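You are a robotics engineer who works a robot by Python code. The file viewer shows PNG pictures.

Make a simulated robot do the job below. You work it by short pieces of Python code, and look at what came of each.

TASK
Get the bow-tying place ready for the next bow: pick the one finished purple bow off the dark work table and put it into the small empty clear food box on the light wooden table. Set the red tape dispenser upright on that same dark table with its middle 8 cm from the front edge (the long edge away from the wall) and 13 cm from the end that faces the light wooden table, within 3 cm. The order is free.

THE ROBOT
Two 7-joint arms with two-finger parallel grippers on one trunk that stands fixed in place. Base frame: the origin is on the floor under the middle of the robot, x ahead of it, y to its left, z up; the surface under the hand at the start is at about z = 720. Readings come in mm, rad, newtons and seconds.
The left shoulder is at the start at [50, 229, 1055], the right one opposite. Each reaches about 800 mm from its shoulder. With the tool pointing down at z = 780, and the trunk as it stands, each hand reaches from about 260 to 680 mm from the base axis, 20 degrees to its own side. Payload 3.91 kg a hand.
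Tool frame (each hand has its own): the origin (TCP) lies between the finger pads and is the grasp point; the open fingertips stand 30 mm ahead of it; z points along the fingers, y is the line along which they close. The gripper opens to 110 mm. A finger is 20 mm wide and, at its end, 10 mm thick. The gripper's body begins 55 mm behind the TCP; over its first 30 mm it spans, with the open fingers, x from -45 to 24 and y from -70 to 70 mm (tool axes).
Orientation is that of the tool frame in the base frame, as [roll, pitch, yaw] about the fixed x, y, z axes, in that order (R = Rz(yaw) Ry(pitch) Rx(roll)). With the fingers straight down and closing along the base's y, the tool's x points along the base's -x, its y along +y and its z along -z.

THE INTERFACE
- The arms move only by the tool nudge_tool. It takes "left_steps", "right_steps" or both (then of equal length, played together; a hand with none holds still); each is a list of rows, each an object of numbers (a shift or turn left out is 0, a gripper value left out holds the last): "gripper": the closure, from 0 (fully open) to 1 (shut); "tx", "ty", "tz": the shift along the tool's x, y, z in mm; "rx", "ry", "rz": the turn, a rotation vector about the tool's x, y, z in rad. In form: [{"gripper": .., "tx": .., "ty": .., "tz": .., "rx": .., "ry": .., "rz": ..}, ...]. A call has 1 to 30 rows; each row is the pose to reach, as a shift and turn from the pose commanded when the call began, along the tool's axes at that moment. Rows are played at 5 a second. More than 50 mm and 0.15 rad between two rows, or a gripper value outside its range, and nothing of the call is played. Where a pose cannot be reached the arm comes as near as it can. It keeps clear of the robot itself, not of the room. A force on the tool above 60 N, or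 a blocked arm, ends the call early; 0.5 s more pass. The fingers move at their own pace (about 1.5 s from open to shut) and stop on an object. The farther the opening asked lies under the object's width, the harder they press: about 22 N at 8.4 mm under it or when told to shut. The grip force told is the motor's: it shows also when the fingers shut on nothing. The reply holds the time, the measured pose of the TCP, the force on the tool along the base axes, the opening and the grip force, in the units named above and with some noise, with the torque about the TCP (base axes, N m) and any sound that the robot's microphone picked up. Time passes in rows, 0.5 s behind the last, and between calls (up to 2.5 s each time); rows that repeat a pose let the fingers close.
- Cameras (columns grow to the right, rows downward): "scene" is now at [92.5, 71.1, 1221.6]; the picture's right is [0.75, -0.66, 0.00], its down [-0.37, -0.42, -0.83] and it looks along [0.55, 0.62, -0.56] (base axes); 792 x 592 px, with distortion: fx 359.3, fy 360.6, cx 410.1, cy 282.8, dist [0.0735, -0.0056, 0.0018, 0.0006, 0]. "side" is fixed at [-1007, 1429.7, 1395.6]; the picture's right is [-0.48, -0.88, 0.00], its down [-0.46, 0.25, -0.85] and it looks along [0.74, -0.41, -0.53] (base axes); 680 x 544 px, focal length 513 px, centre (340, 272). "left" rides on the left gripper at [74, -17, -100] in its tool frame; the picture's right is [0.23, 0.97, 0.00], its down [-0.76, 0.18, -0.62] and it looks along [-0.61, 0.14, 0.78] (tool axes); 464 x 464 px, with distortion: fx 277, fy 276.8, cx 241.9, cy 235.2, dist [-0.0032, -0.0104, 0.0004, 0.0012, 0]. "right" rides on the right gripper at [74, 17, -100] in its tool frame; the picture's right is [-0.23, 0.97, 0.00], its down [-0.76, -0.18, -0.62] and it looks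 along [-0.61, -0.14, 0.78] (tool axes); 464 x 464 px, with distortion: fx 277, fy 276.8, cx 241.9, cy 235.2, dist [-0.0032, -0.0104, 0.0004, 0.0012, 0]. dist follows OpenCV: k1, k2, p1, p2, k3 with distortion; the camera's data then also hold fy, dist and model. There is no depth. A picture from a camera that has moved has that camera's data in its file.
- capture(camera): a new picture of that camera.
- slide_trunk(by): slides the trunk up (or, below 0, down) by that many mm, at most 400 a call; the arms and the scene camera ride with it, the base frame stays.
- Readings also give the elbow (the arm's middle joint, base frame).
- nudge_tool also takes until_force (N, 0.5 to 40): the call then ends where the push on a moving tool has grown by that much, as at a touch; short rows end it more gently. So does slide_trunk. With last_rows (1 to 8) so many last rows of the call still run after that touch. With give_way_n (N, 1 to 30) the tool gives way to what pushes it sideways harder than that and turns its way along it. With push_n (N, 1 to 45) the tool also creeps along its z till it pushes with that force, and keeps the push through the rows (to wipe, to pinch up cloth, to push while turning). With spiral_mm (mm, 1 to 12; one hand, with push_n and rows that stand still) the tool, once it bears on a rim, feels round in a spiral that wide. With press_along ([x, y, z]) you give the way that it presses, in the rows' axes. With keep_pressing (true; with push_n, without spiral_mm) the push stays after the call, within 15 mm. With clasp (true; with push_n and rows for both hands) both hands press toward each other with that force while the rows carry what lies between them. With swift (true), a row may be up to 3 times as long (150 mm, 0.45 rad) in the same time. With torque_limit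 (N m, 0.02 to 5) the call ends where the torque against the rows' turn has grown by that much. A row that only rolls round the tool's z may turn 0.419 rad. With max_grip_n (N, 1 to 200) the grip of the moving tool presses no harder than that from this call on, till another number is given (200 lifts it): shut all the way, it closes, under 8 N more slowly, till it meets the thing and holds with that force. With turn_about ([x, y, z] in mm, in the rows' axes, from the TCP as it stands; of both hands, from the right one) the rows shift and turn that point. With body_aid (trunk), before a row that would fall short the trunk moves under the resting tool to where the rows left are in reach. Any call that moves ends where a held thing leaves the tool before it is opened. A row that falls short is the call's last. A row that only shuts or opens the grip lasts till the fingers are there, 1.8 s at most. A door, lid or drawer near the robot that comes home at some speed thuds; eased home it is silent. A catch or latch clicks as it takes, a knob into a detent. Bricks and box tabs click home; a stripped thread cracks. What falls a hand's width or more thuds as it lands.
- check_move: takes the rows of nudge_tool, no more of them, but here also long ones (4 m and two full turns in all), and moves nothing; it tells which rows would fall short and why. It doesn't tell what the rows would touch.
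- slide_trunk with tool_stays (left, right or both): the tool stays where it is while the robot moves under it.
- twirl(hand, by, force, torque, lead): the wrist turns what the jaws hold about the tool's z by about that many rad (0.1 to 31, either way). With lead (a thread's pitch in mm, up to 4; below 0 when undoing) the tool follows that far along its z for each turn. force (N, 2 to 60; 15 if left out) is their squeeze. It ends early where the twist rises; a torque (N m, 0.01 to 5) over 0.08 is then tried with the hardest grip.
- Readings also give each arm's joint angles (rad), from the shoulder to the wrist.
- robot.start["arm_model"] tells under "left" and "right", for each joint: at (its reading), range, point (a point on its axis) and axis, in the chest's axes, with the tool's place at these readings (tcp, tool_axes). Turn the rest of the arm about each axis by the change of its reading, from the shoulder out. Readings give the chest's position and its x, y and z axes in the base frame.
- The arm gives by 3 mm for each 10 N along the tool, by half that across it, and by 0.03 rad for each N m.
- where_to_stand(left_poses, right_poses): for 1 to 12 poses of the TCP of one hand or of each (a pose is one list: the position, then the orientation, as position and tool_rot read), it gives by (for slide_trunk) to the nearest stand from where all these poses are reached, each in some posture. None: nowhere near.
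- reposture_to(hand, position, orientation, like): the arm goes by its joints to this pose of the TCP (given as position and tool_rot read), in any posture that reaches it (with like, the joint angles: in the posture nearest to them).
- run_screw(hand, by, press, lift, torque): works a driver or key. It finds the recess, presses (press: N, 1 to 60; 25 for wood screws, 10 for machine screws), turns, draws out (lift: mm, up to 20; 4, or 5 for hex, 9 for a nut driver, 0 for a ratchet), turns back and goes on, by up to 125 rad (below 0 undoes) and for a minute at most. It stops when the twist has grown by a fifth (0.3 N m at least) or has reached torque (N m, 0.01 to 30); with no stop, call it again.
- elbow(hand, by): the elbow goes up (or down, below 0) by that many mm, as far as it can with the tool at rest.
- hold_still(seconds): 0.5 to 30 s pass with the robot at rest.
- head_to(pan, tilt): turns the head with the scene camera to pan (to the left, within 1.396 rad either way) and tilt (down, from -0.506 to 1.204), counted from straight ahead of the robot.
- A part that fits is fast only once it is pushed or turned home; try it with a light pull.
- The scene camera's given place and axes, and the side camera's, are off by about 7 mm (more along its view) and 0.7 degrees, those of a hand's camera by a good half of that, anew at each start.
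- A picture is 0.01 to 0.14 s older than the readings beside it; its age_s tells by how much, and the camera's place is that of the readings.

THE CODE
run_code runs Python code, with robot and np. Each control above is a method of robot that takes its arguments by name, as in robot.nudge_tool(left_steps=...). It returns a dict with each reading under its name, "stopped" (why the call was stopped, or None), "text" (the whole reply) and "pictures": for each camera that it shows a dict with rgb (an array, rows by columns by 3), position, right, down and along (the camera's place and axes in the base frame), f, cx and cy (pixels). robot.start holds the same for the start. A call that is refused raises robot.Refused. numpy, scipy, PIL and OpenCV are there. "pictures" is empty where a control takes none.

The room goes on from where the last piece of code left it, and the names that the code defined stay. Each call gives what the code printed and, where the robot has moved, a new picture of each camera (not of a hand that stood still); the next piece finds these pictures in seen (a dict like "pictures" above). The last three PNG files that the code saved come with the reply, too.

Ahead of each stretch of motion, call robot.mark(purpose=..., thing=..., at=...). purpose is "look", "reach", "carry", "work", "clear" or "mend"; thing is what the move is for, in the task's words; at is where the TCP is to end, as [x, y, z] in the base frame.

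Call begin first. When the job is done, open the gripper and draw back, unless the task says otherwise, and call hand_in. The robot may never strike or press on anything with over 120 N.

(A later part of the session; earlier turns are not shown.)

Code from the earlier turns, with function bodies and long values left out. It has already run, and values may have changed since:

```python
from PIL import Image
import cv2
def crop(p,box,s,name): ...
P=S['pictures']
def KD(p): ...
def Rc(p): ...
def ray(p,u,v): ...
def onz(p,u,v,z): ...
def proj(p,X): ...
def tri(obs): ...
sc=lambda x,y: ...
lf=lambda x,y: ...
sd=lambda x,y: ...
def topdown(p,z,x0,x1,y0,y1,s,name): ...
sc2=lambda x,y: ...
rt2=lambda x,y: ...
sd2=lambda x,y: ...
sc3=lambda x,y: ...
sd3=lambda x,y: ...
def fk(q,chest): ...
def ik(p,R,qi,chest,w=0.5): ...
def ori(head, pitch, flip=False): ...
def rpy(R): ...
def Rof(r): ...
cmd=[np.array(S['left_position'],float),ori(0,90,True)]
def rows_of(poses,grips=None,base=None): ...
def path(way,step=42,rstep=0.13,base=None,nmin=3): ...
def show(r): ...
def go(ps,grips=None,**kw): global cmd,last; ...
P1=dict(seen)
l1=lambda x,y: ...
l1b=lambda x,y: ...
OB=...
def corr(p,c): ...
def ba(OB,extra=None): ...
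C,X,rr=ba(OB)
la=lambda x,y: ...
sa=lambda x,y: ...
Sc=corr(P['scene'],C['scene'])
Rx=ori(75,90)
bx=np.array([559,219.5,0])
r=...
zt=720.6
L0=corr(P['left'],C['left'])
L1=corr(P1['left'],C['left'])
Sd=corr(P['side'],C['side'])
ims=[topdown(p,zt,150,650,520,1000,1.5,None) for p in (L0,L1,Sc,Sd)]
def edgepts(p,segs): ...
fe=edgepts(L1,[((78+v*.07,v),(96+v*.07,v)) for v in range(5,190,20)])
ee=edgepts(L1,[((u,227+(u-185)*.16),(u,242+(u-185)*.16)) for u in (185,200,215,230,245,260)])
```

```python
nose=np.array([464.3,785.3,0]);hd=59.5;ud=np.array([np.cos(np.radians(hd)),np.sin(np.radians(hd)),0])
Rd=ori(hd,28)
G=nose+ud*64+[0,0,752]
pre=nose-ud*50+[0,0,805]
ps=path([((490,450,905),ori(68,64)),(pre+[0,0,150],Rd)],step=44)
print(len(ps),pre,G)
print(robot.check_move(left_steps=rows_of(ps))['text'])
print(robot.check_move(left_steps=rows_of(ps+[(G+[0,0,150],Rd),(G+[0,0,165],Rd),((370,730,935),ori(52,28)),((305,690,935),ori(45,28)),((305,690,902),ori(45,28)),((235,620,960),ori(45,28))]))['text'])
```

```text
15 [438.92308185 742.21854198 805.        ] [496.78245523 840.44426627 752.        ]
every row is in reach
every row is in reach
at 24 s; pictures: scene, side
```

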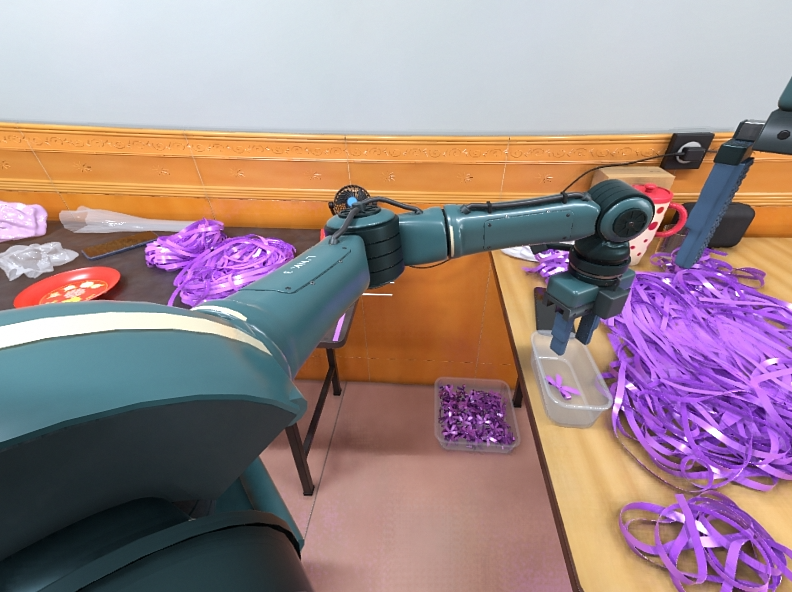

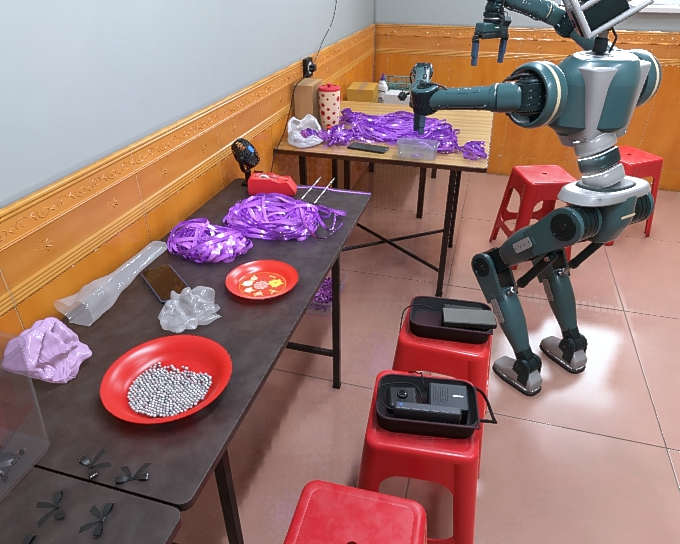

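```python
print('stools',[onz(Sd,u,v,460).round() for u,v in ((512,168),(563,166),(575,181),(530,183),(620,147),(662,156),(650,165))])
print('tray',[onz(Sd,u,v,520).round() for u,v in ((412,297),(492,303),(492,335),(410,327))])
robot.mark(purpose="reach",thing="red tape dispenser",at=[float(v) for v in G])
r=go(ps,np.linspace(0.63,0.15,len(ps)),max_grip_n=200)
```

```text
stools [array([ 774., -568.,  460.]), array([ 664., -818.,  460.]), array([ 492., -701.,  460.]), array([ 581., -493.,  460.]), array([  718., -1347.,   460.]), array([  506., -1407.,   460.]), array([  451., -1221.,   460.])]
tray [array([  3., 625., 520.]), array([-139.,  438.,  520.]), array([-252.,  544.,  520.]), array([-114.,  716.,  520.])]
t: 27.5
left_position: [436.7, 742.5, 956.5]
left_tool_rot: [-3.134, -1.082, 1.032]
left_wrist_force: [0.9, -0.3, -0.3]
left_torque: [-0.02, 0.0, 0.01]
left_grip_width: 93.1
left_grip_force: 0.0
left_joint angles: [1.333, 1.611, -1.381, 1.482, 0.583, -0.974, -1.881]
left_elbow: [55.7, 541.3, 1058.6]
right_position: [413.5, 57.8, 1101.7]
right_tool_rot: [-3.141, 0.001, 3.141]
right_wrist_force: [-0.3, 0.4, -0.3]
right_torque: [0.01, 0.04, -0.02]
right_grip_width: 109.9
right_grip_force: 0.0
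right_joint angles: [2.039, 0.016, -1.412, 1.244, -1.164, 1.859, -1.815]
right_elbow: [325.0, -213.5, 1200.7]
left joints allow a turn about the tool's z of: [1.047, -4.887]
trunk travel left (down, up): [-275.0, 228.0]
chest position: [-0.2, 0.4, 1056.0]
chest axes: [[1.0, 0.0, 0.0], [0.0, 1.0, 0.0], [0.0, 0.0, 1.0]]
head pan, tilt: [0.845, 0.599]
at 27 s; pictures: scene, left, side
```

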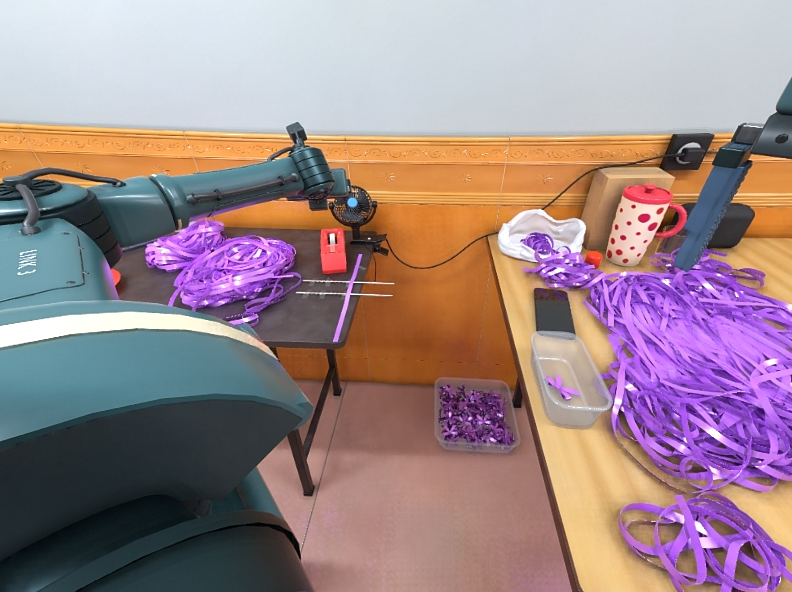

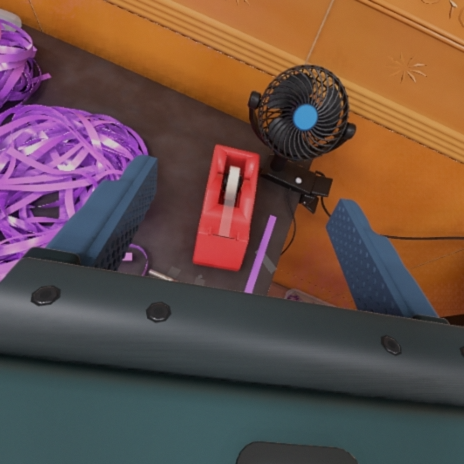

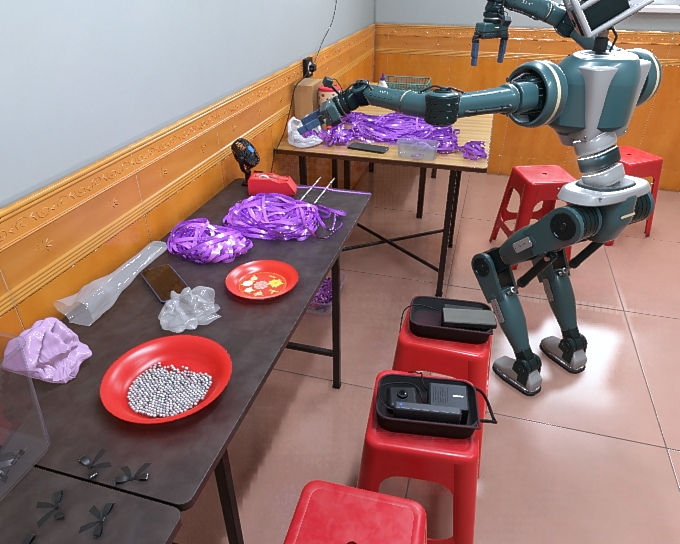

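```python
P4=dict(seen)
for k in P4: P4[k]['nm']=k
robot.mark(purpose="reach",thing="red tape dispenser",at=[float(v) for v in G])
z0=r['chest position'][2]
r=robot.slide_trunk(by=-150);print(r['text'])
cmd=[cmd[0]+[0,0,r['chest position'][2]-z0],cmd[1]]
print(cmd[0])
```

```text
t: 29.9
left_position: [436.6, 742.5, 805.4]
left_tool_rot: [-3.138, -1.08, 1.034]
left_wrist_force: [0.0, 0.8, -0.4]
left_torque: [0.0, -0.01, 0.03]
left_grip_width: 93.1
left_grip_force: 0.1
left_joint angles: [1.321, 1.611, -1.367, 1.484, 0.583, -0.974, -1.878]
left_elbow: [60.6, 539.1, 909.6]
right_position: [412.1, 58.6, 952.1]
right_tool_rot: [-3.141, 0.002, 3.141]
right_wrist_force: [0.2, 1.0, -0.5]
right_torque: [0.01, 0.02, -0.01]
right_grip_width: 109.9
right_grip_force: 0.1
right_joint angles: [2.039, 0.014, -1.412, 1.244, -1.164, 1.859, -1.813]
right_elbow: [326.6, -213.5, 1048.2]
trunk travel left (down, up): [-126.0, 377.0]
chest position: [-0.9, 0.1, 907.2]
chest axes: [[1.0, 0.0, 0.0], [0.0, 1.0, 0.0], [0.0, 0.0, 1.0]]
head pan, tilt: [0.845, 0.599]
[438.92308185 742.21854198 806.2       ]
at 30 s; pictures: scene, right, left, side
```

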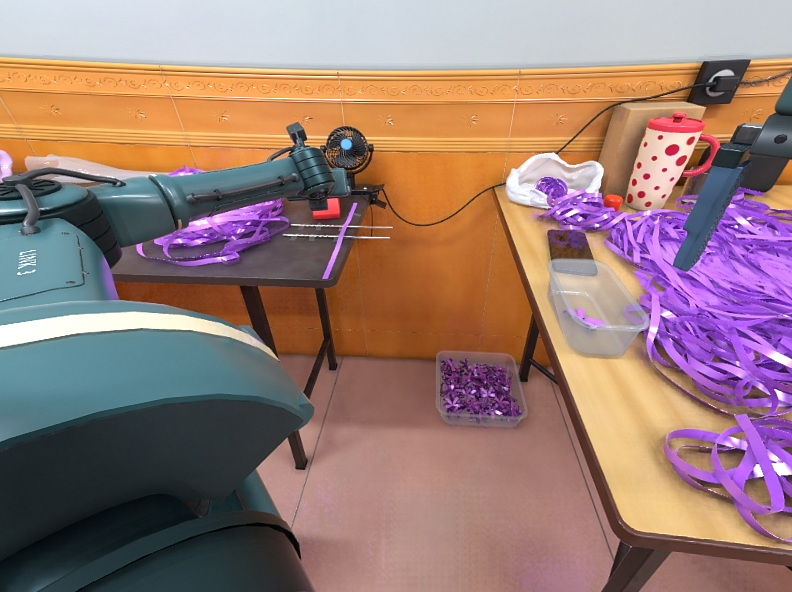

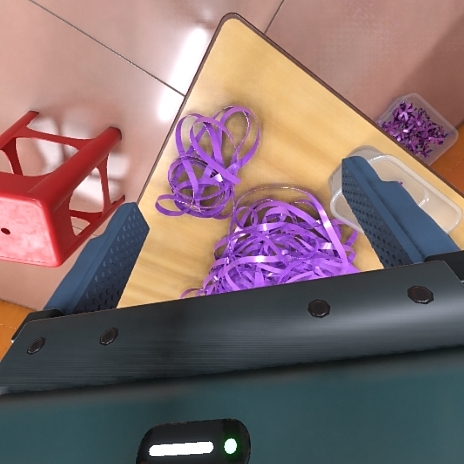

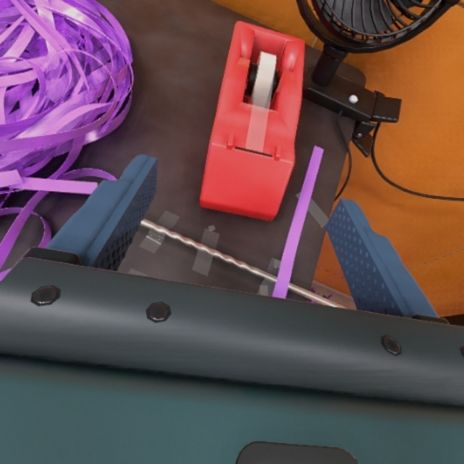

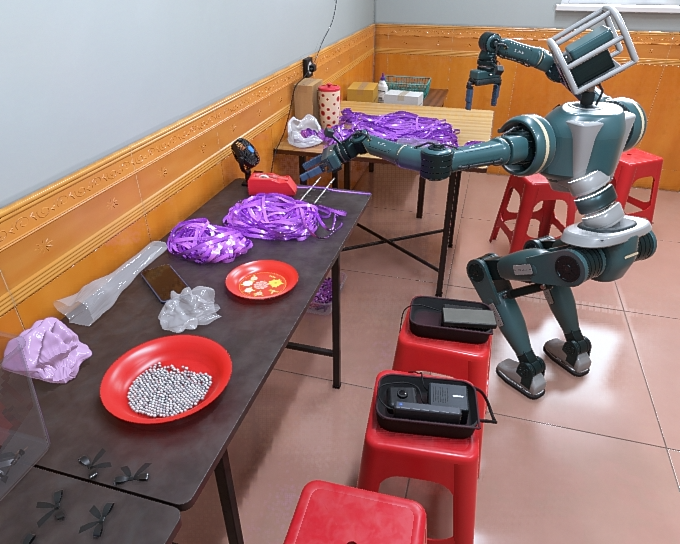

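```python
P5=dict(seen)
for k in P5: P5[k]['nm']=k
def overlay(p,pts,box,s,name):
    im=np.array(Image.fromarray(p['rgb']).crop(box).resize(((box[2]-box[0])*s,(box[3]-box[1])*s),Image.LANCZOS))
    q=corr(p,C[p['nm']])
    for x in pts:
        u,v=proj(q,x)[0];cv2.drawMarker(im,(int((u+.5-box[0])*s),int((v+.5-box[1])*s)),(0,255,0),cv2.MARKER_CROSS,10,1)
    Image.fromarray(im).save(name)
pts=[X[k] for k in ('noseL','noseR','rearL','cutL','cutR','fan')]
overlay(P5['left'],pts,(170,0,350,240),5,'a.png')
overlay(P4['left'],pts,(170,100,330,290),6,'b.png')
```

```text
at 30 s; pictures: a.png, b.png
```

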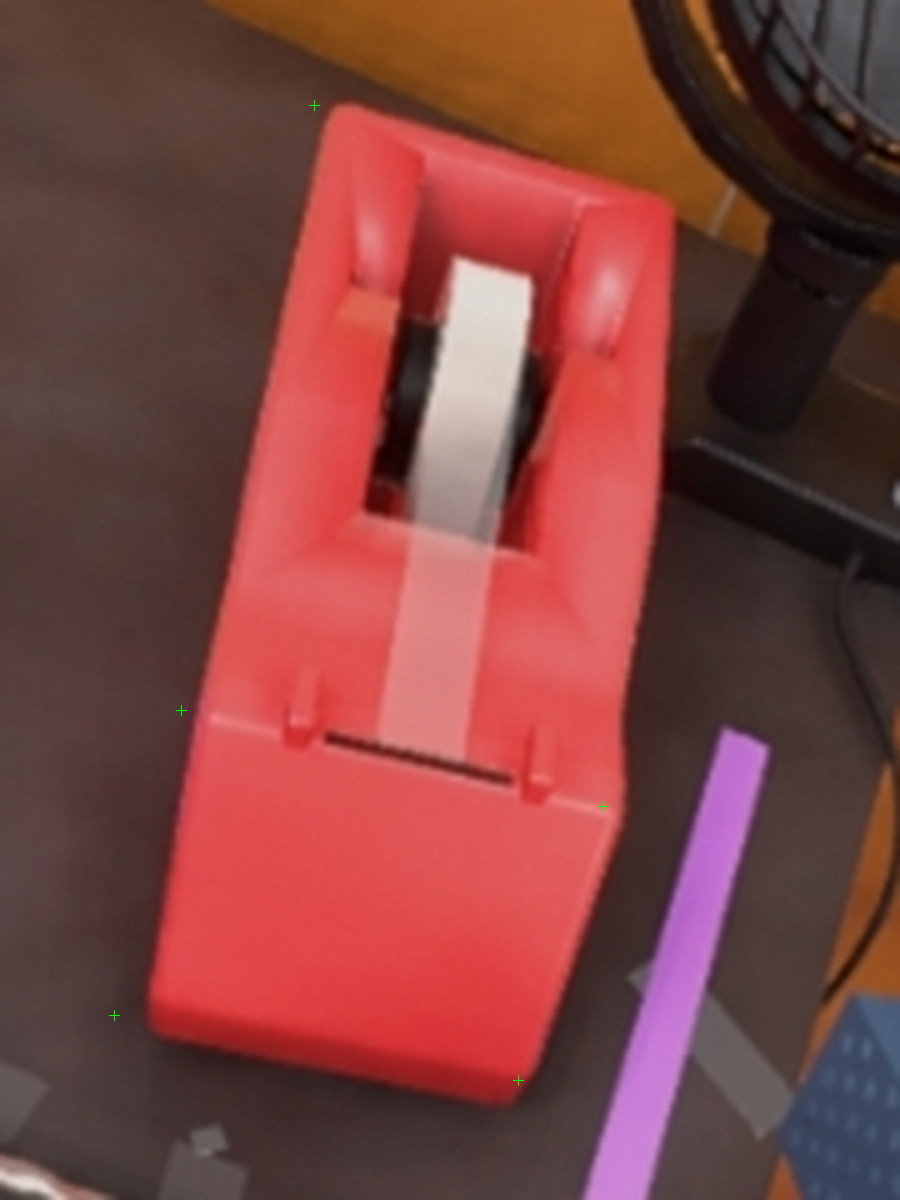

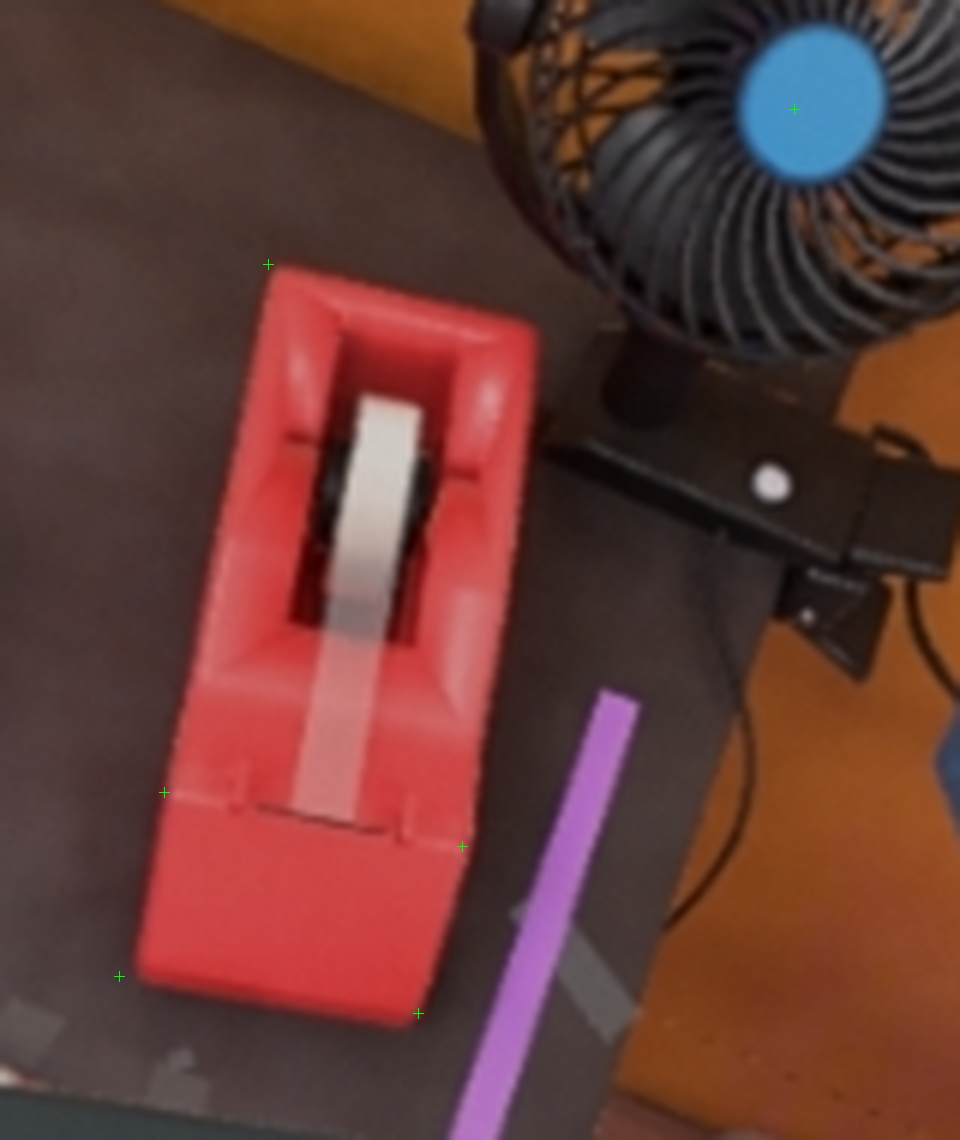

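```python
l5=lambda x,y:(P5['left'],170+x/5-.5,0+y/5-.5)
l4=lambda x,y:(P4['left'],170+x/6-.5,100+y/6-.5)
OB['noseL']+=[l5(150,995),l4(137,968)]
OB['noseR']+=[l5(532,1078),l4(420,1015)]
OB['rearL']+=[l5(335,103),l4(274,265)]
OB['rearR']=[l5(676,203),l4(541,325),(P1['scene'],270+583/8-.5,200+220/8-.5)]
OB['cutL']+=[l5(200,712),l4(168,790)]
OB['cutR']+=[l5(623,812),l4(470,848)]
OB['fan']+=[l4(812,104)]
OB['ribfar']=[l5(747,737),l4(621,696),sc(722,383)]
C,X,rr=ba(OB)
print({k:v.round(4) for k,v in C.items()},rr.cost)
for k in X: print(k,X[k].round(1))
nose=(X['noseL']+X['noseR'])/2;rear=(X['rearL']+X['rearR'])/2;cut=(X['cutL']+X['cutR'])/2
print(nose,cut,rear,np.linalg.norm((rear-nose)[:2]),np.degrees(np.arctan2(*(rear-nose)[[1,0]])))
```

```text
{'left': array([-4.6251e+00,  8.1270e-01, -6.6770e-01,  2.4000e-03, -1.7000e-03,
       -1.1100e-02]), 'scene': array([-9.3980e-01, -2.1951e+00,  5.8430e+00,  2.7000e-03, -2.2000e-03,
       -5.3000e-03]), 'side': array([ 5.4280e-01, -8.2240e-01, -3.1848e+00,  3.4000e-03,  2.6000e-03,
        3.4000e-03])} 27.146438222695867
knot [348.5 689.8 727.3]
tailA [348.3 722.  723.9]
tailA2 [357.  714.9 723.6]
tailB [384.4 686.2 722.5]
tailB2 [379.  695.7 723.3]
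spot [323.9 586.9 722.5]
ribend [333.7 569.8 723.7]
rod1 [511.8 610.5 726.9]
rod2 [549.  647.6 724.7]
rod1in [351.5 772.1 726. ]
rod2in [387.1 808.2 725.5]
noseL [437.7 799.  734.2]
noseR [490.2 768.8 733.9]
rearL [514.2 927.1 778.9]
cutL [450.3 819.4 771.4]
cutR [501.3 789.3 771.7]
fan [595.5 882.7 851.3]
phoneL [776.5 406.2 735. ]
tcorner [932.3 663.5 716.1]
rearR [565.5 896.4 779.5]
ribfar [571.5 826.7 722.8]
[463.93737984 783.87467971 734.05570485] [475.82249453 804.32882611 771.53877996] [539.83954129 911.72410432 779.1793256 ] 148.68292936223347 59.30307219040886
at 30 s; pictures: none, as the robot has not moved
```

```python
hd=59.3;ud=np.array([np.cos(np.radians(hd)),np.sin(np.radians(hd)),0]);Rd=ori(hd,28)
nose=np.array([464.1,784.5,0]);G=nose+ud*64+[0,0,753]
robot.mark(purpose="reach",thing="red tape dispenser",at=[float(v) for v in G])
ps=path([(G-Rd[:,2]*16,Rd)],step=28)
ck=robot.check_move(left_steps=rows_of(ps+[(G,Rd)]))['text'];print(ck)
if ck.startswith('every'):
    r=go(ps)
    off=np.array(r['left_position'])-cmd[0];print('off',off)
    if not r['stopped']:
        r=go([(G-off*0.8-Rd[:,2]*s,Rd) for s in (11,6,2,0)],until_force=4)
```

```text
every row is in reach
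t: 31.4
left_position: [487.5, 828.0, 760.7]
left_tool_rot: [-3.138, -1.08, 1.034]
left_wrist_force: [-0.5, 0.3, -0.5]
left_torque: [0.02, 0.02, 0.01]
left_grip_width: 93.1
left_grip_force: 0.2
left_joint angles: [1.285, 1.293, -1.365, 0.798, 0.707, -0.639, -2.122]
left_elbow: [148.9, 523.8, 883.3]
right_position: [412.4, 58.5, 951.6]
right_tool_rot: [-3.141, 0.001, 3.141]
right_wrist_force: [0.2, -0.5, 0.9]
right_torque: [-0.03, 0.02, -0.03]
right_grip_width: 109.9
right_grip_force: 0.1
right_joint angles: [2.039, 0.016, -1.412, 1.244, -1.164, 1.857, -1.813]
right_elbow: [324.7, -211.8, 1046.9]
left joints allow a turn about the tool's z of: [0.873, -6.283]
trunk travel left (down, up): [-126.0, 377.0]
chest position: [-0.8, 0.2, 907.2]
chest axes: [[1.0, 0.0, -0.0002], [0.0, 1.0, -0.0001], [0.0002, 0.0001, 1.0]]
head pan, tilt: [0.845, 0.599]
off [-2.0622245   0.61672651  0.188455  ]
t: 32.6
left_position: [497.4, 839.3, 752.9]
left_tool_rot: [-3.138, -1.08, 1.034]
left_wrist_force: [-0.4, 1.3, -0.4]
left_torque: [-0.03, 0.01, 0.0]
left_grip_width: 93.1
left_grip_force: 0.0
left_joint angles: [1.292, 1.203, -1.356, 0.621, 0.766, -0.571, -2.224]
left_elbow: [176.8, 511.7, 874.6]
right_position: [412.2, 58.6, 951.6]
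right_tool_rot: [-3.141, 0.001, 3.141]
right_wrist_force: [-0.5, 0.9, -0.2]
right_torque: [-0.03, 0.01, 0.0]
right_grip_width: 109.9
right_grip_force: 0.0
right_joint angles: [2.039, 0.014, -1.412, 1.244, -1.164, 1.857, -1.813]
right_elbow: [324.7, -211.8, 1046.9]
left joints allow a turn about the tool's z of: [0.873, -6.283]
trunk travel left (down, up): [-126.0, 377.0]
chest position: [-0.9, 0.1, 907.2]
chest axes: [[1.0, 0.0, 0.0], [0.0, 1.0, 0.0], [0.0, 0.0, 1.0]]
head pan, tilt: [0.845, 0.599]
at 33 s; pictures: scene, left, side
```

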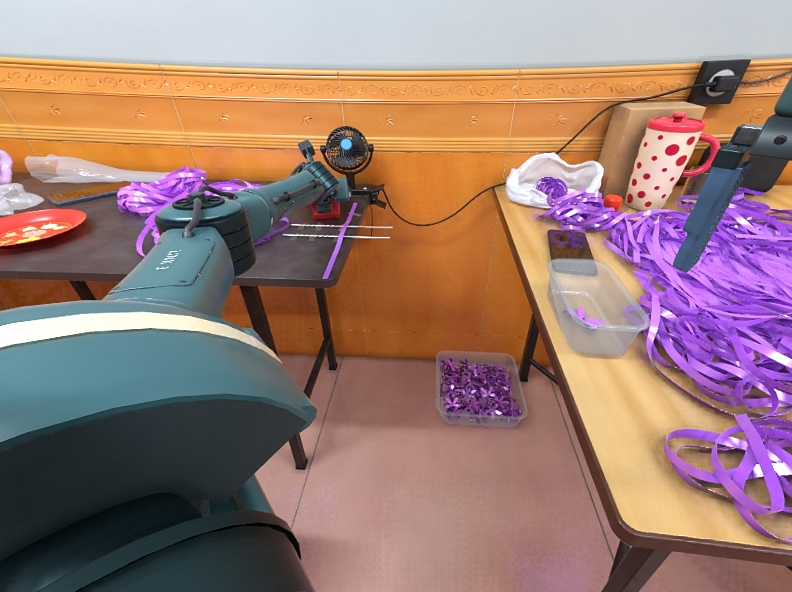

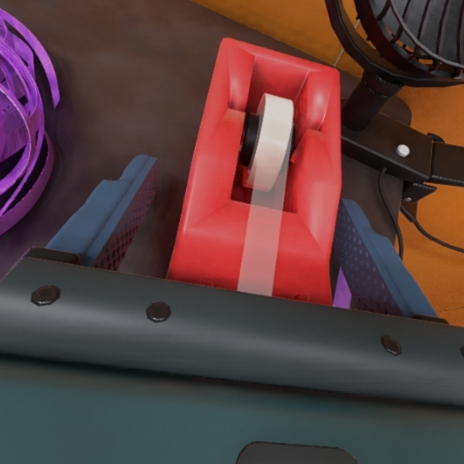

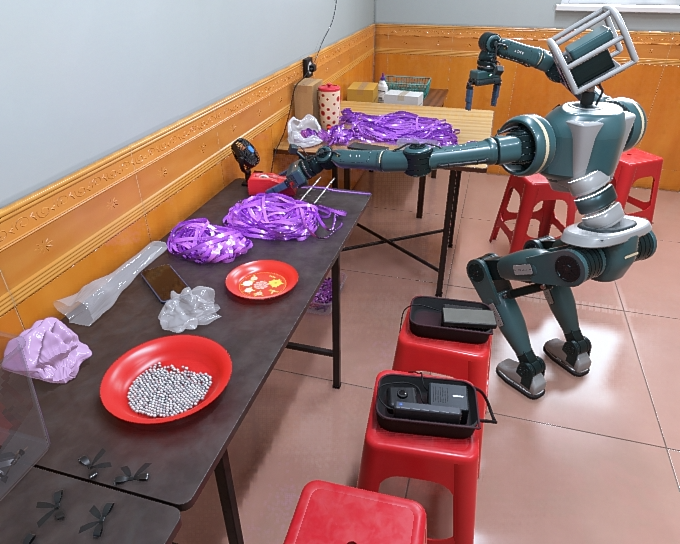

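```python
P6=dict(seen);L6=corr(P6['left'],C['left'])
a=onz(L6,222,38,779);b=onz(L6,341,69,779);m=(a+b)/2
tcp=np.array(r['left_position']);lat=(m-tcp)@Rd[:,1]
print(a,b,'lateral',lat,'along',(m-tcp)@ud)
if abs(lat)<4:
    r=go([tuple(cmd)],[1.0])
```

```text
[513.24857953 928.89706847 779.        ] [568.76901262 899.28249735 779.        ] lateral -0.6862716273007604 along 86.57232672084488
t: 33.8
left_position: [497.4, 837.4, 754.1]
left_tool_rot: [-3.14, -1.081, 1.032]
left_wrist_force: [3.0, -0.3, 4.1]
left_mean force: [0.66, 0.17, 1.54]
left_torque: [-0.07, 0.16, 0.28]
left_grip_width: 60.0
left_grip_force: 21.8
left_joint angles: [1.292, 1.203, -1.356, 0.621, 0.77, -0.567, -2.227]
left_elbow: [176.8, 511.7, 874.6]
right_position: [413.0, 58.3, 952.5]
right_tool_rot: [-3.141, 0.001, 3.141]
right_wrist_force: [-0.7, -0.3, -0.5]
right_mean force: [0.04, -0.02, 0.19]
right_torque: [-0.02, 0.02, 0.0]
right_grip_width: 109.9
right_grip_force: 0.0
right_joint angles: [2.037, 0.014, -1.414, 1.244, -1.164, 1.857, -1.813]
right_elbow: [324.7, -211.8, 1046.9]
left joints allow a turn about the tool's z of: [0.873, -6.283]
trunk travel left (down, up): [-126.0, 377.0]
chest position: [-1.0, -0.1, 907.2]
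chest axes: [[1.0, 0.0, 0.0001], [0.0, 1.0, 0.0004], [-0.0001, -0.0004, 1.0]]
head pan, tilt: [0.845, 0.599]
at 34 s; pictures: scene, left, side
```

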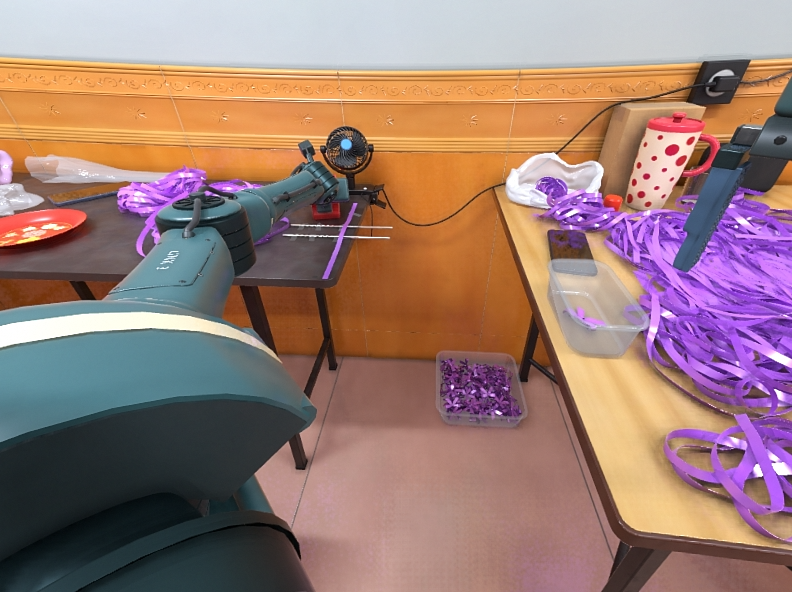

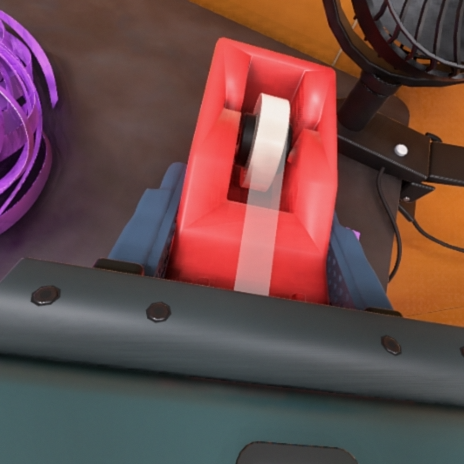

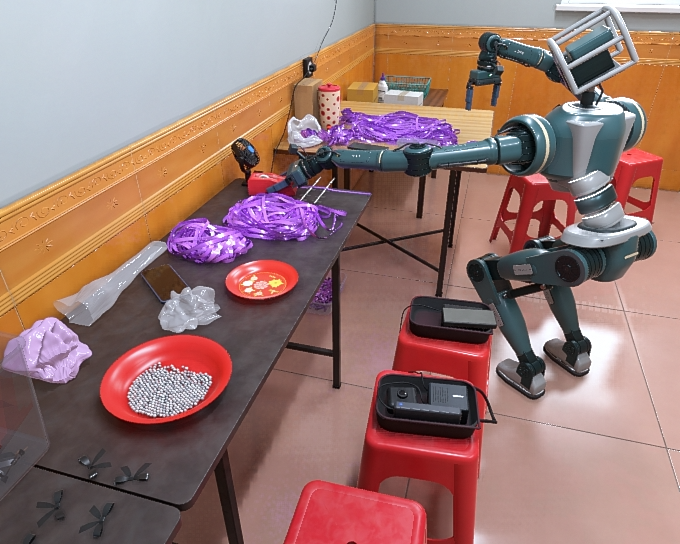

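```python
P7=dict(seen)
Gc=cmd[0].copy();Gm=np.array(r['left_position'])
def tab(d,a,z=0): return np.array([344,558.5,z])+d*np.array([.7071,.7071,0])+a*np.array([-.7071,.7071,0])
def untab(p): return np.array([(p[0]+p[1]-902.5)/2**.5,(p[1]-p[0]-214.5)/2**.5])
put=tab(77-12,123,753);print(put)
robot.mark(purpose="carry",thing="red tape dispenser",at=[float(v) for v in put])
r=go(path([(Gc-ud*3+[0,0,12],Rd),(Gc-ud*14+[0,0,27],Rd)],step=10))
```

```text
[302.9882 691.4348 753.    ]
t: 35.5
left_position: [489.7, 826.1, 779.4]
left_tool_rot: [-3.137, -1.079, 1.032]
left_wrist_force: [0.9, 0.2, -4.7]
left_torque: [-0.05, 0.04, 0.0]
left_grip_width: 60.0
left_grip_force: 22.1
left_joint angles: [1.323, 1.3, -1.342, 0.813, 0.719, -0.675, -2.18]
left_elbow: [148.7, 522.4, 885.6]
right_position: [413.2, 60.0, 950.5]
right_tool_rot: [-3.141, 0.001, 3.141]
right_wrist_force: [-0.6, 0.0, -0.3]
right_torque: [-0.01, 0.02, 0.01]
right_grip_width: 109.9
right_grip_force: 0.0
right_joint angles: [2.039, 0.014, -1.412, 1.244, -1.164, 1.857, -1.813]
right_elbow: [324.7, -211.8, 1046.9]
left joints allow a turn about the tool's z of: [0.873, -6.283]
trunk travel left (down, up): [-126.0, 377.0]
chest position: [-0.7, 0.5, 907.1]
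chest axes: [[1.0, 0.0, -0.0003], [0.0, 1.0, -0.0006], [0.0003, 0.0006, 1.0]]
head pan, tilt: [0.845, 0.599]
at 35 s; pictures: scene, left, side
```

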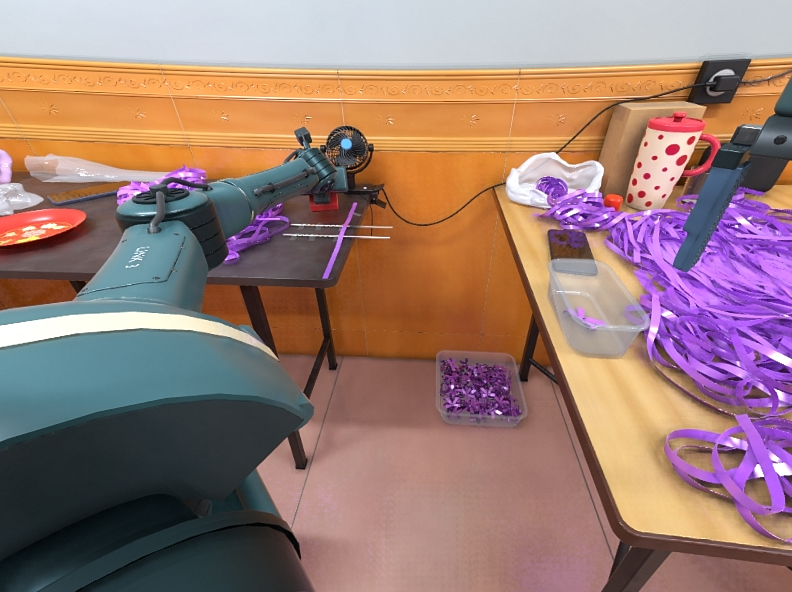

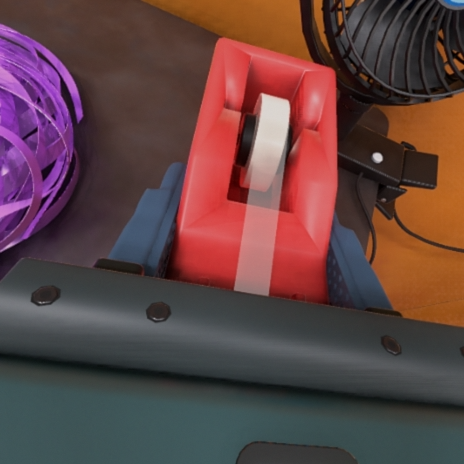

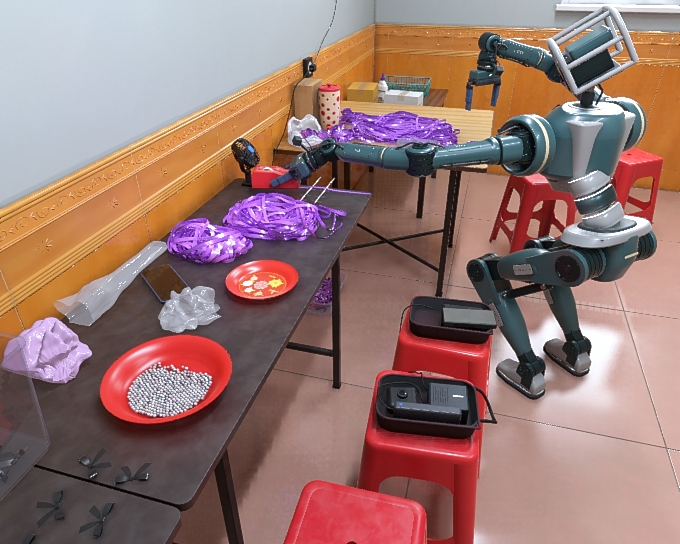

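```python
Rp=ori(45,28)
ps=path([(tab(215,90,795),ori(54,28)),(tab(110,108,795),ori(47,28)),(tab(68,122,780),ori(45.3,28)),(tab(65,123,768),Rp)],step=32)
for p,R in ps: print(untab(p).round(1),p[2].round(1))
ck=robot.check_move(left_steps=rows_of(ps+[(put,Rp)]))['text'];print(ck)
if ck.startswith('every'): r=go(ps)
```

```text
[282.3  86.2] 782.5
[259.1  87.3] 787.6
[230.4  88.9] 792.9
[202.5  91. ] 796.2
[174.8  94. ] 797.3
[146.3  98.8] 796.8
[115.9 106.3] 795.3
[ 84.2 116.4] 791.8
[ 67.7 122.1] 779.4
[ 65. 123.] 768.0
every row is in reach
t: 38.0
left_position: [301.8, 690.9, 766.6]
left_tool_rot: [-3.137, -1.08, 0.783]
left_wrist_force: [0.4, 0.4, -4.4]
left_torque: [-0.04, 0.07, -0.03]
left_grip_width: 60.0
left_grip_force: 21.1
left_joint angles: [1.386, 2.136, -1.665, 1.963, 0.473, -0.606, -1.815]
left_elbow: [-98.0, 502.1, 938.1]
right_position: [413.1, 59.9, 950.4]
right_tool_rot: [-3.141, 0.001, 3.141]
right_wrist_force: [-0.3, -0.3, 0.3]
right_torque: [-0.02, 0.0, 0.02]
right_grip_width: 109.9
right_grip_force: 0.1
right_joint angles: [2.032, 0.017, -1.415, 1.255, -1.168, 1.85, -1.81]
right_elbow: [327.4, -215.4, 1049.7]
left joints allow a turn about the tool's z of: [3.491, -5.934]
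trunk travel left (down, up): [-126.0, 377.0]
chest position: [0.8, -0.3, 909.0]
chest axes: [[1.0, 0.0, -0.0003], [0.0, 1.0, -0.0004], [0.0003, 0.0004, 1.0]]
head pan, tilt: [0.845, 0.599]
at 38 s; pictures: scene, left, side
```

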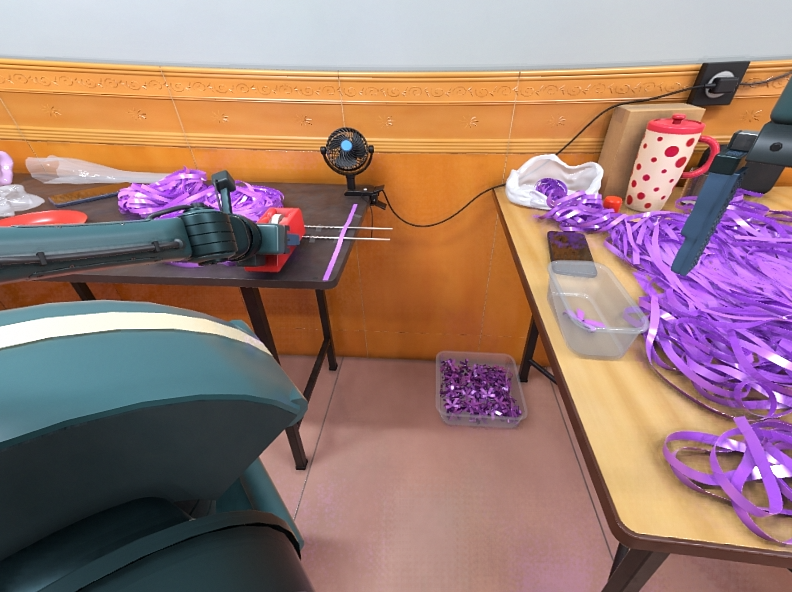

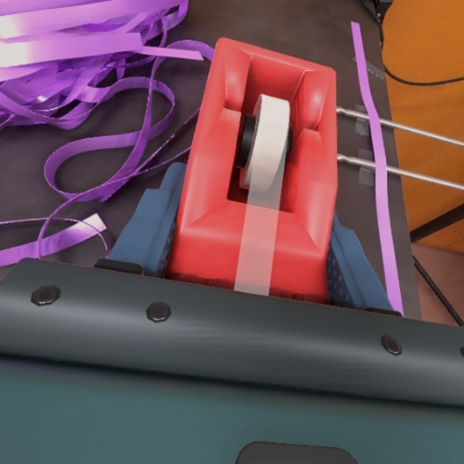

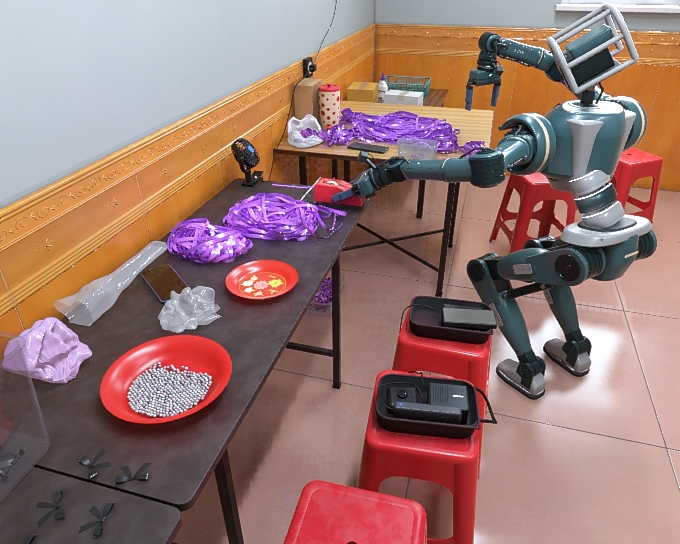

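```python
P8=dict(seen);L8=corr(P8['left'],C['left'])
dz=r['left_position'][2]-Gm[2]
print('rear',untab(onz(L8,219,38,779+dz)),untab(onz(L8,337,69,779+dz)))
print('rod1',untab(onz(L8,345,158,725)),untab(onz(L8,420,175.5,725)))
print('end edge',untab(onz(L8,400,165,721.5)),untab(onz(L8,412,260,721.5)))
print('ribbon',untab(onz(L8,190,149,724)),untab(onz(L8,105,225,730)))
print('tcp',untab(r['left_position']))
crop(P8['scene'],(220,180,400,300),6,'a.png')
crop(P8['side'],(290,160,390,230),10,'b.png')
```

```text
rear [147.68897623 154.88638979] [150.37631669  93.34220433]
rod1 [157.70335538  49.74549054] [159.0772449  -15.64502057]
end edge [168.21510512  -1.61402674] [85.48585444 -0.41247256]
ribbon [133.30195177 163.63127385] [ 65.68071437 196.65143506]
tcp [ 63.78103166 123.460844  ]
at 38 s; pictures: a.png, b.png
```

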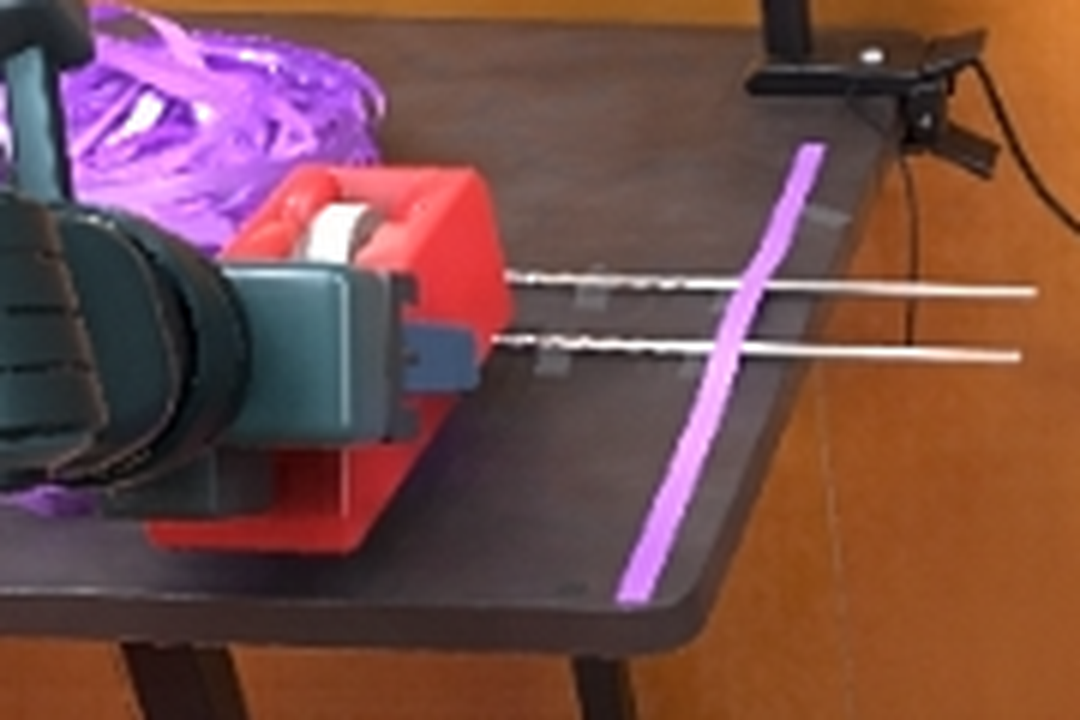

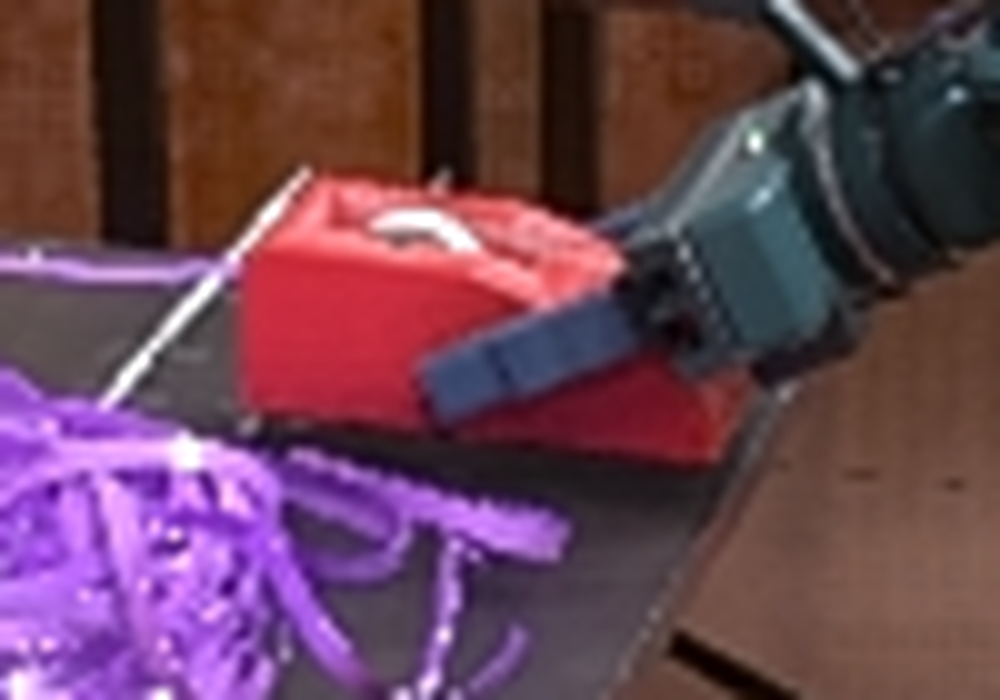

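```python
Sd=corr(P8['side'],C['side']);S8=corr(P8['scene'],C['scene'])
s8=lambda x,y:(Sd,290+x/10-.5,160+y/10-.5)
c8=lambda x,y:(S8,220+x/6-.5,180+y/6-.5)
zb=721.5+dz
print('side: rear base',untab(onz(*s8(243,408),zb)),'rear top',untab(onz(*s8(240,255),779+dz)),'nose base',untab(onz(*s8(722,462),zb)),'rod end',untab(onz(*s8(248,428),724.5)),'rod far',untab(onz(*s8(445,176),724.5)),'edge',untab(onz(*s8(700,520),721.5)))
print('scene: rear base R',untab(onz(*c8(515,313),zb)),'rear top',untab(onz(*c8(476,168),779+dz)),'nose base',untab(onz(*c8(355,552),zb)),untab(onz(*c8(152,549),zb)),'rod',untab(onz(*c8(510,341),724.5)),'edge',untab(onz(*c8(350,597),721.5)))
```

```text
side: rear base [157.06858117 142.66836438] rear top [152.01406478 155.60865526] nose base [9.21514240e-02 1.41437696e+02] rod end [157.63056696 136.77281582] rod far [159.45090793 -91.34116719] edge [  2.63365961 158.50586405]
scene: rear base R [160.92630867  98.59838669] rear top [151.41736935  99.0946856 ] nose base [ 4.23266741 97.32213722] [  1.79789899 155.48026473] rod [157.95884268 101.0464385 ] edge [-0.7466426  99.50114555]
at 38 s; pictures: none, as the robot has not moved
```

```python
put=tab(58.5,123.5,753)
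robot.mark(purpose="carry",thing="red tape dispenser",at=[float(v) for v in put])
ps=[(tab(61.5,123.3,766),Rp),(tab(59,123.5,763),Rp)]+[(tab(58.5,123.5,z),Rp) for z in (760,757.5,755.5,754,752.5,751,749.5)]
r=go(ps,until_force=5)
print(r['stopped'],untab(r['left_position']))
```

```text
t: 40.2
left_position: [296.0, 685.9, 753.5]
left_tool_rot: [-3.139, -1.084, 0.783]
left_wrist_force: [-0.3, 0.0, -2.9]
left_torque: [0.05, -0.01, 0.02]
left_grip_width: 60.0
left_grip_force: 21.9
left_joint angles: [1.41, 2.149, -1.723, 1.981, 0.398, -0.599, -1.761]
left_elbow: [-99.3, 497.4, 926.3]
right_position: [413.0, 59.7, 950.4]
right_tool_rot: [-3.141, 0.001, 3.141]
right_wrist_force: [-0.1, -0.3, -0.1]
right_torque: [0.01, -0.01, 0.0]
right_grip_width: 109.9
right_grip_force: 0.0
right_joint angles: [2.032, 0.017, -1.415, 1.255, -1.168, 1.852, -1.81]
right_elbow: [325.1, -214.2, 1052.3]
left joints allow a turn about the tool's z of: [3.491, -5.934]
trunk travel left (down, up): [-130.0, 373.0]
chest position: [0.6, -0.4, 908.9]
chest axes: [[1.0, 0.0, -0.0001], [0.0, 1.0, -0.0003], [0.0001, 0.0003, 1.0]]
head pan, tilt: [0.845, 0.599]
stopped in row 9 (left hand): the force on the tool changed by as much as was asked; the commanded pose now lies on the row's line, as far along as the tool got
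stopped in row 9 (left hand): the force on the tool changed by as much as was asked; the commanded pose now lies on the row's line, as far along as the tool got [ 56.14427843 124.02652942]
at 40 s; pictures: scene, left, side
```

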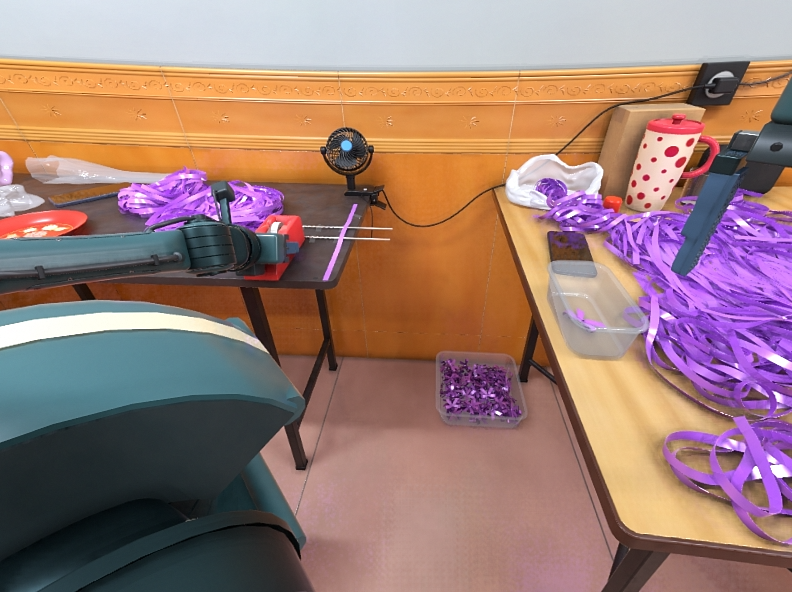

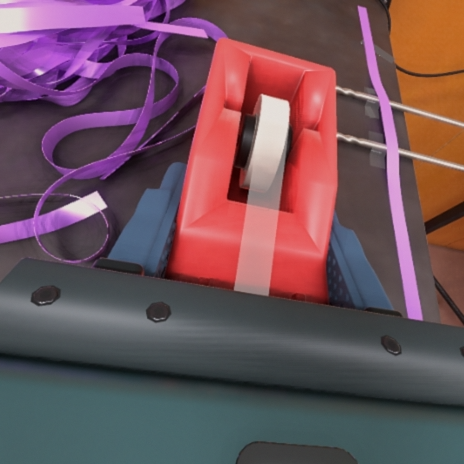

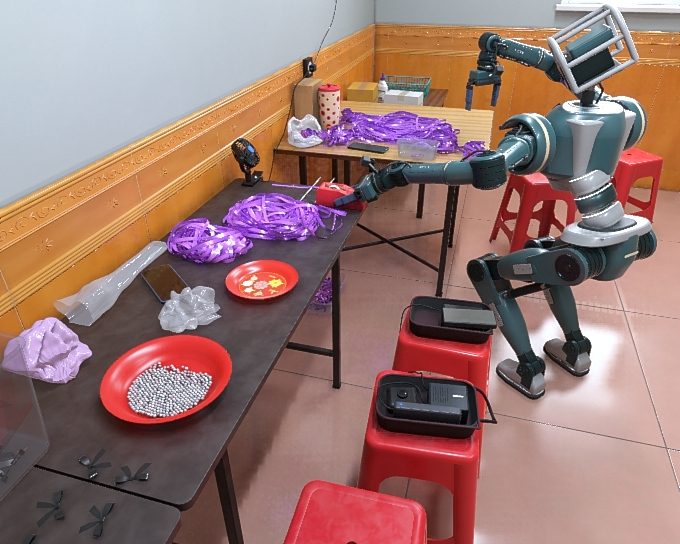

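```python
p0=cmd[0].copy();Rp2=cmd[1]
end=p0-Rp2[:,2]*135+[0,0,45]
ps=path([(p0-Rp2[:,2]*55+[0,0,4],Rp2),(end,Rp2)],step=32)
ck=robot.check_move(left_steps=rows_of(ps))['text'];print(ck,end)
if ck.startswith('every'):
    robot.mark(purpose="clear",thing="red tape dispenser",at=[float(v) for v in end])
    r=go([tuple(cmd)],[0.22])
    if r['left_grip_width']>78:
        r=go(ps,[0.22]*3+list(np.linspace(0.22,0,len(ps)-3)))
```

```text
every row is in reach [211.67461793 601.48430013 861.65235193]
t: 41.0
left_position: [296.1, 686.2, 753.1]
left_tool_rot: [-3.139, -1.084, 0.783]
left_wrist_force: [0.6, 0.6, -0.9]
left_mean force: [-0.11, 0.13, -0.75]
left_torque: [0.02, 0.01, 0.0]
left_grip_width: 86.1
left_grip_force: 0.0
left_joint angles: [1.412, 2.145, -1.724, 1.979, 0.396, -0.6, -1.759]
left_elbow: [-101.1, 501.4, 932.9]
right_position: [412.9, 59.6, 950.6]
right_tool_rot: [-3.141, 0.001, 3.141]
right_wrist_force: [0.3, -0.1, -0.8]
right_mean force: [-0.06, 0.03, -0.01]
right_torque: [0.03, 0.04, -0.01]
right_grip_width: 109.9
right_grip_force: 0.1
right_joint angles: [2.032, 0.017, -1.415, 1.255, -1.168, 1.852, -1.81]
right_elbow: [322.5, -214.0, 1053.4]
left joints allow a turn about the tool's z of: [3.491, -5.934]
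trunk travel left (down, up): [-130.0, 373.0]
chest position: [0.6, -0.6, 909.0]
chest axes: [[1.0, 0.0, 0.0], [0.0, 1.0, 0.0], [0.0, 0.0, 1.0]]
head pan, tilt: [0.845, 0.599]
t: 43.2
left_position: [212.4, 602.2, 861.7]
left_tool_rot: [-3.132, -1.083, 0.781]
left_wrist_force: [-0.3, 0.1, 0.8]
left_torque: [0.01, -0.03, -0.01]
left_grip_width: 109.6
left_grip_force: 0.0
left_joint angles: [1.555, 2.557, -1.401, 2.393, 0.923, -0.846, -2.239]
left_elbow: [-200.3, 415.6, 917.3]
right_position: [412.8, 59.8, 950.4]
right_tool_rot: [3.141, 0.001, 3.141]
right_wrist_force: [-0.3, 0.1, -0.1]
right_torque: [0.02, 0.03, 0.01]
right_grip_width: 109.9
right_grip_force: 0.1
right_joint angles: [2.03, 0.019, -1.419, 1.258, -1.168, 1.847, -1.81]
right_elbow: [329.0, -213.8, 1048.8]
left joints allow a turn about the tool's z of: [0.698, -5.934]
trunk travel left (down, up): [-130.0, 373.0]
chest position: [-0.1, 0.3, 910.9]
chest axes: [[1.0, 0.0, 0.0001], [0.0, 1.0, -0.0001], [-0.0001, 0.0001, 1.0]]
head pan, tilt: [0.845, 0.599]
at 43 s; pictures: scene, left, side
```

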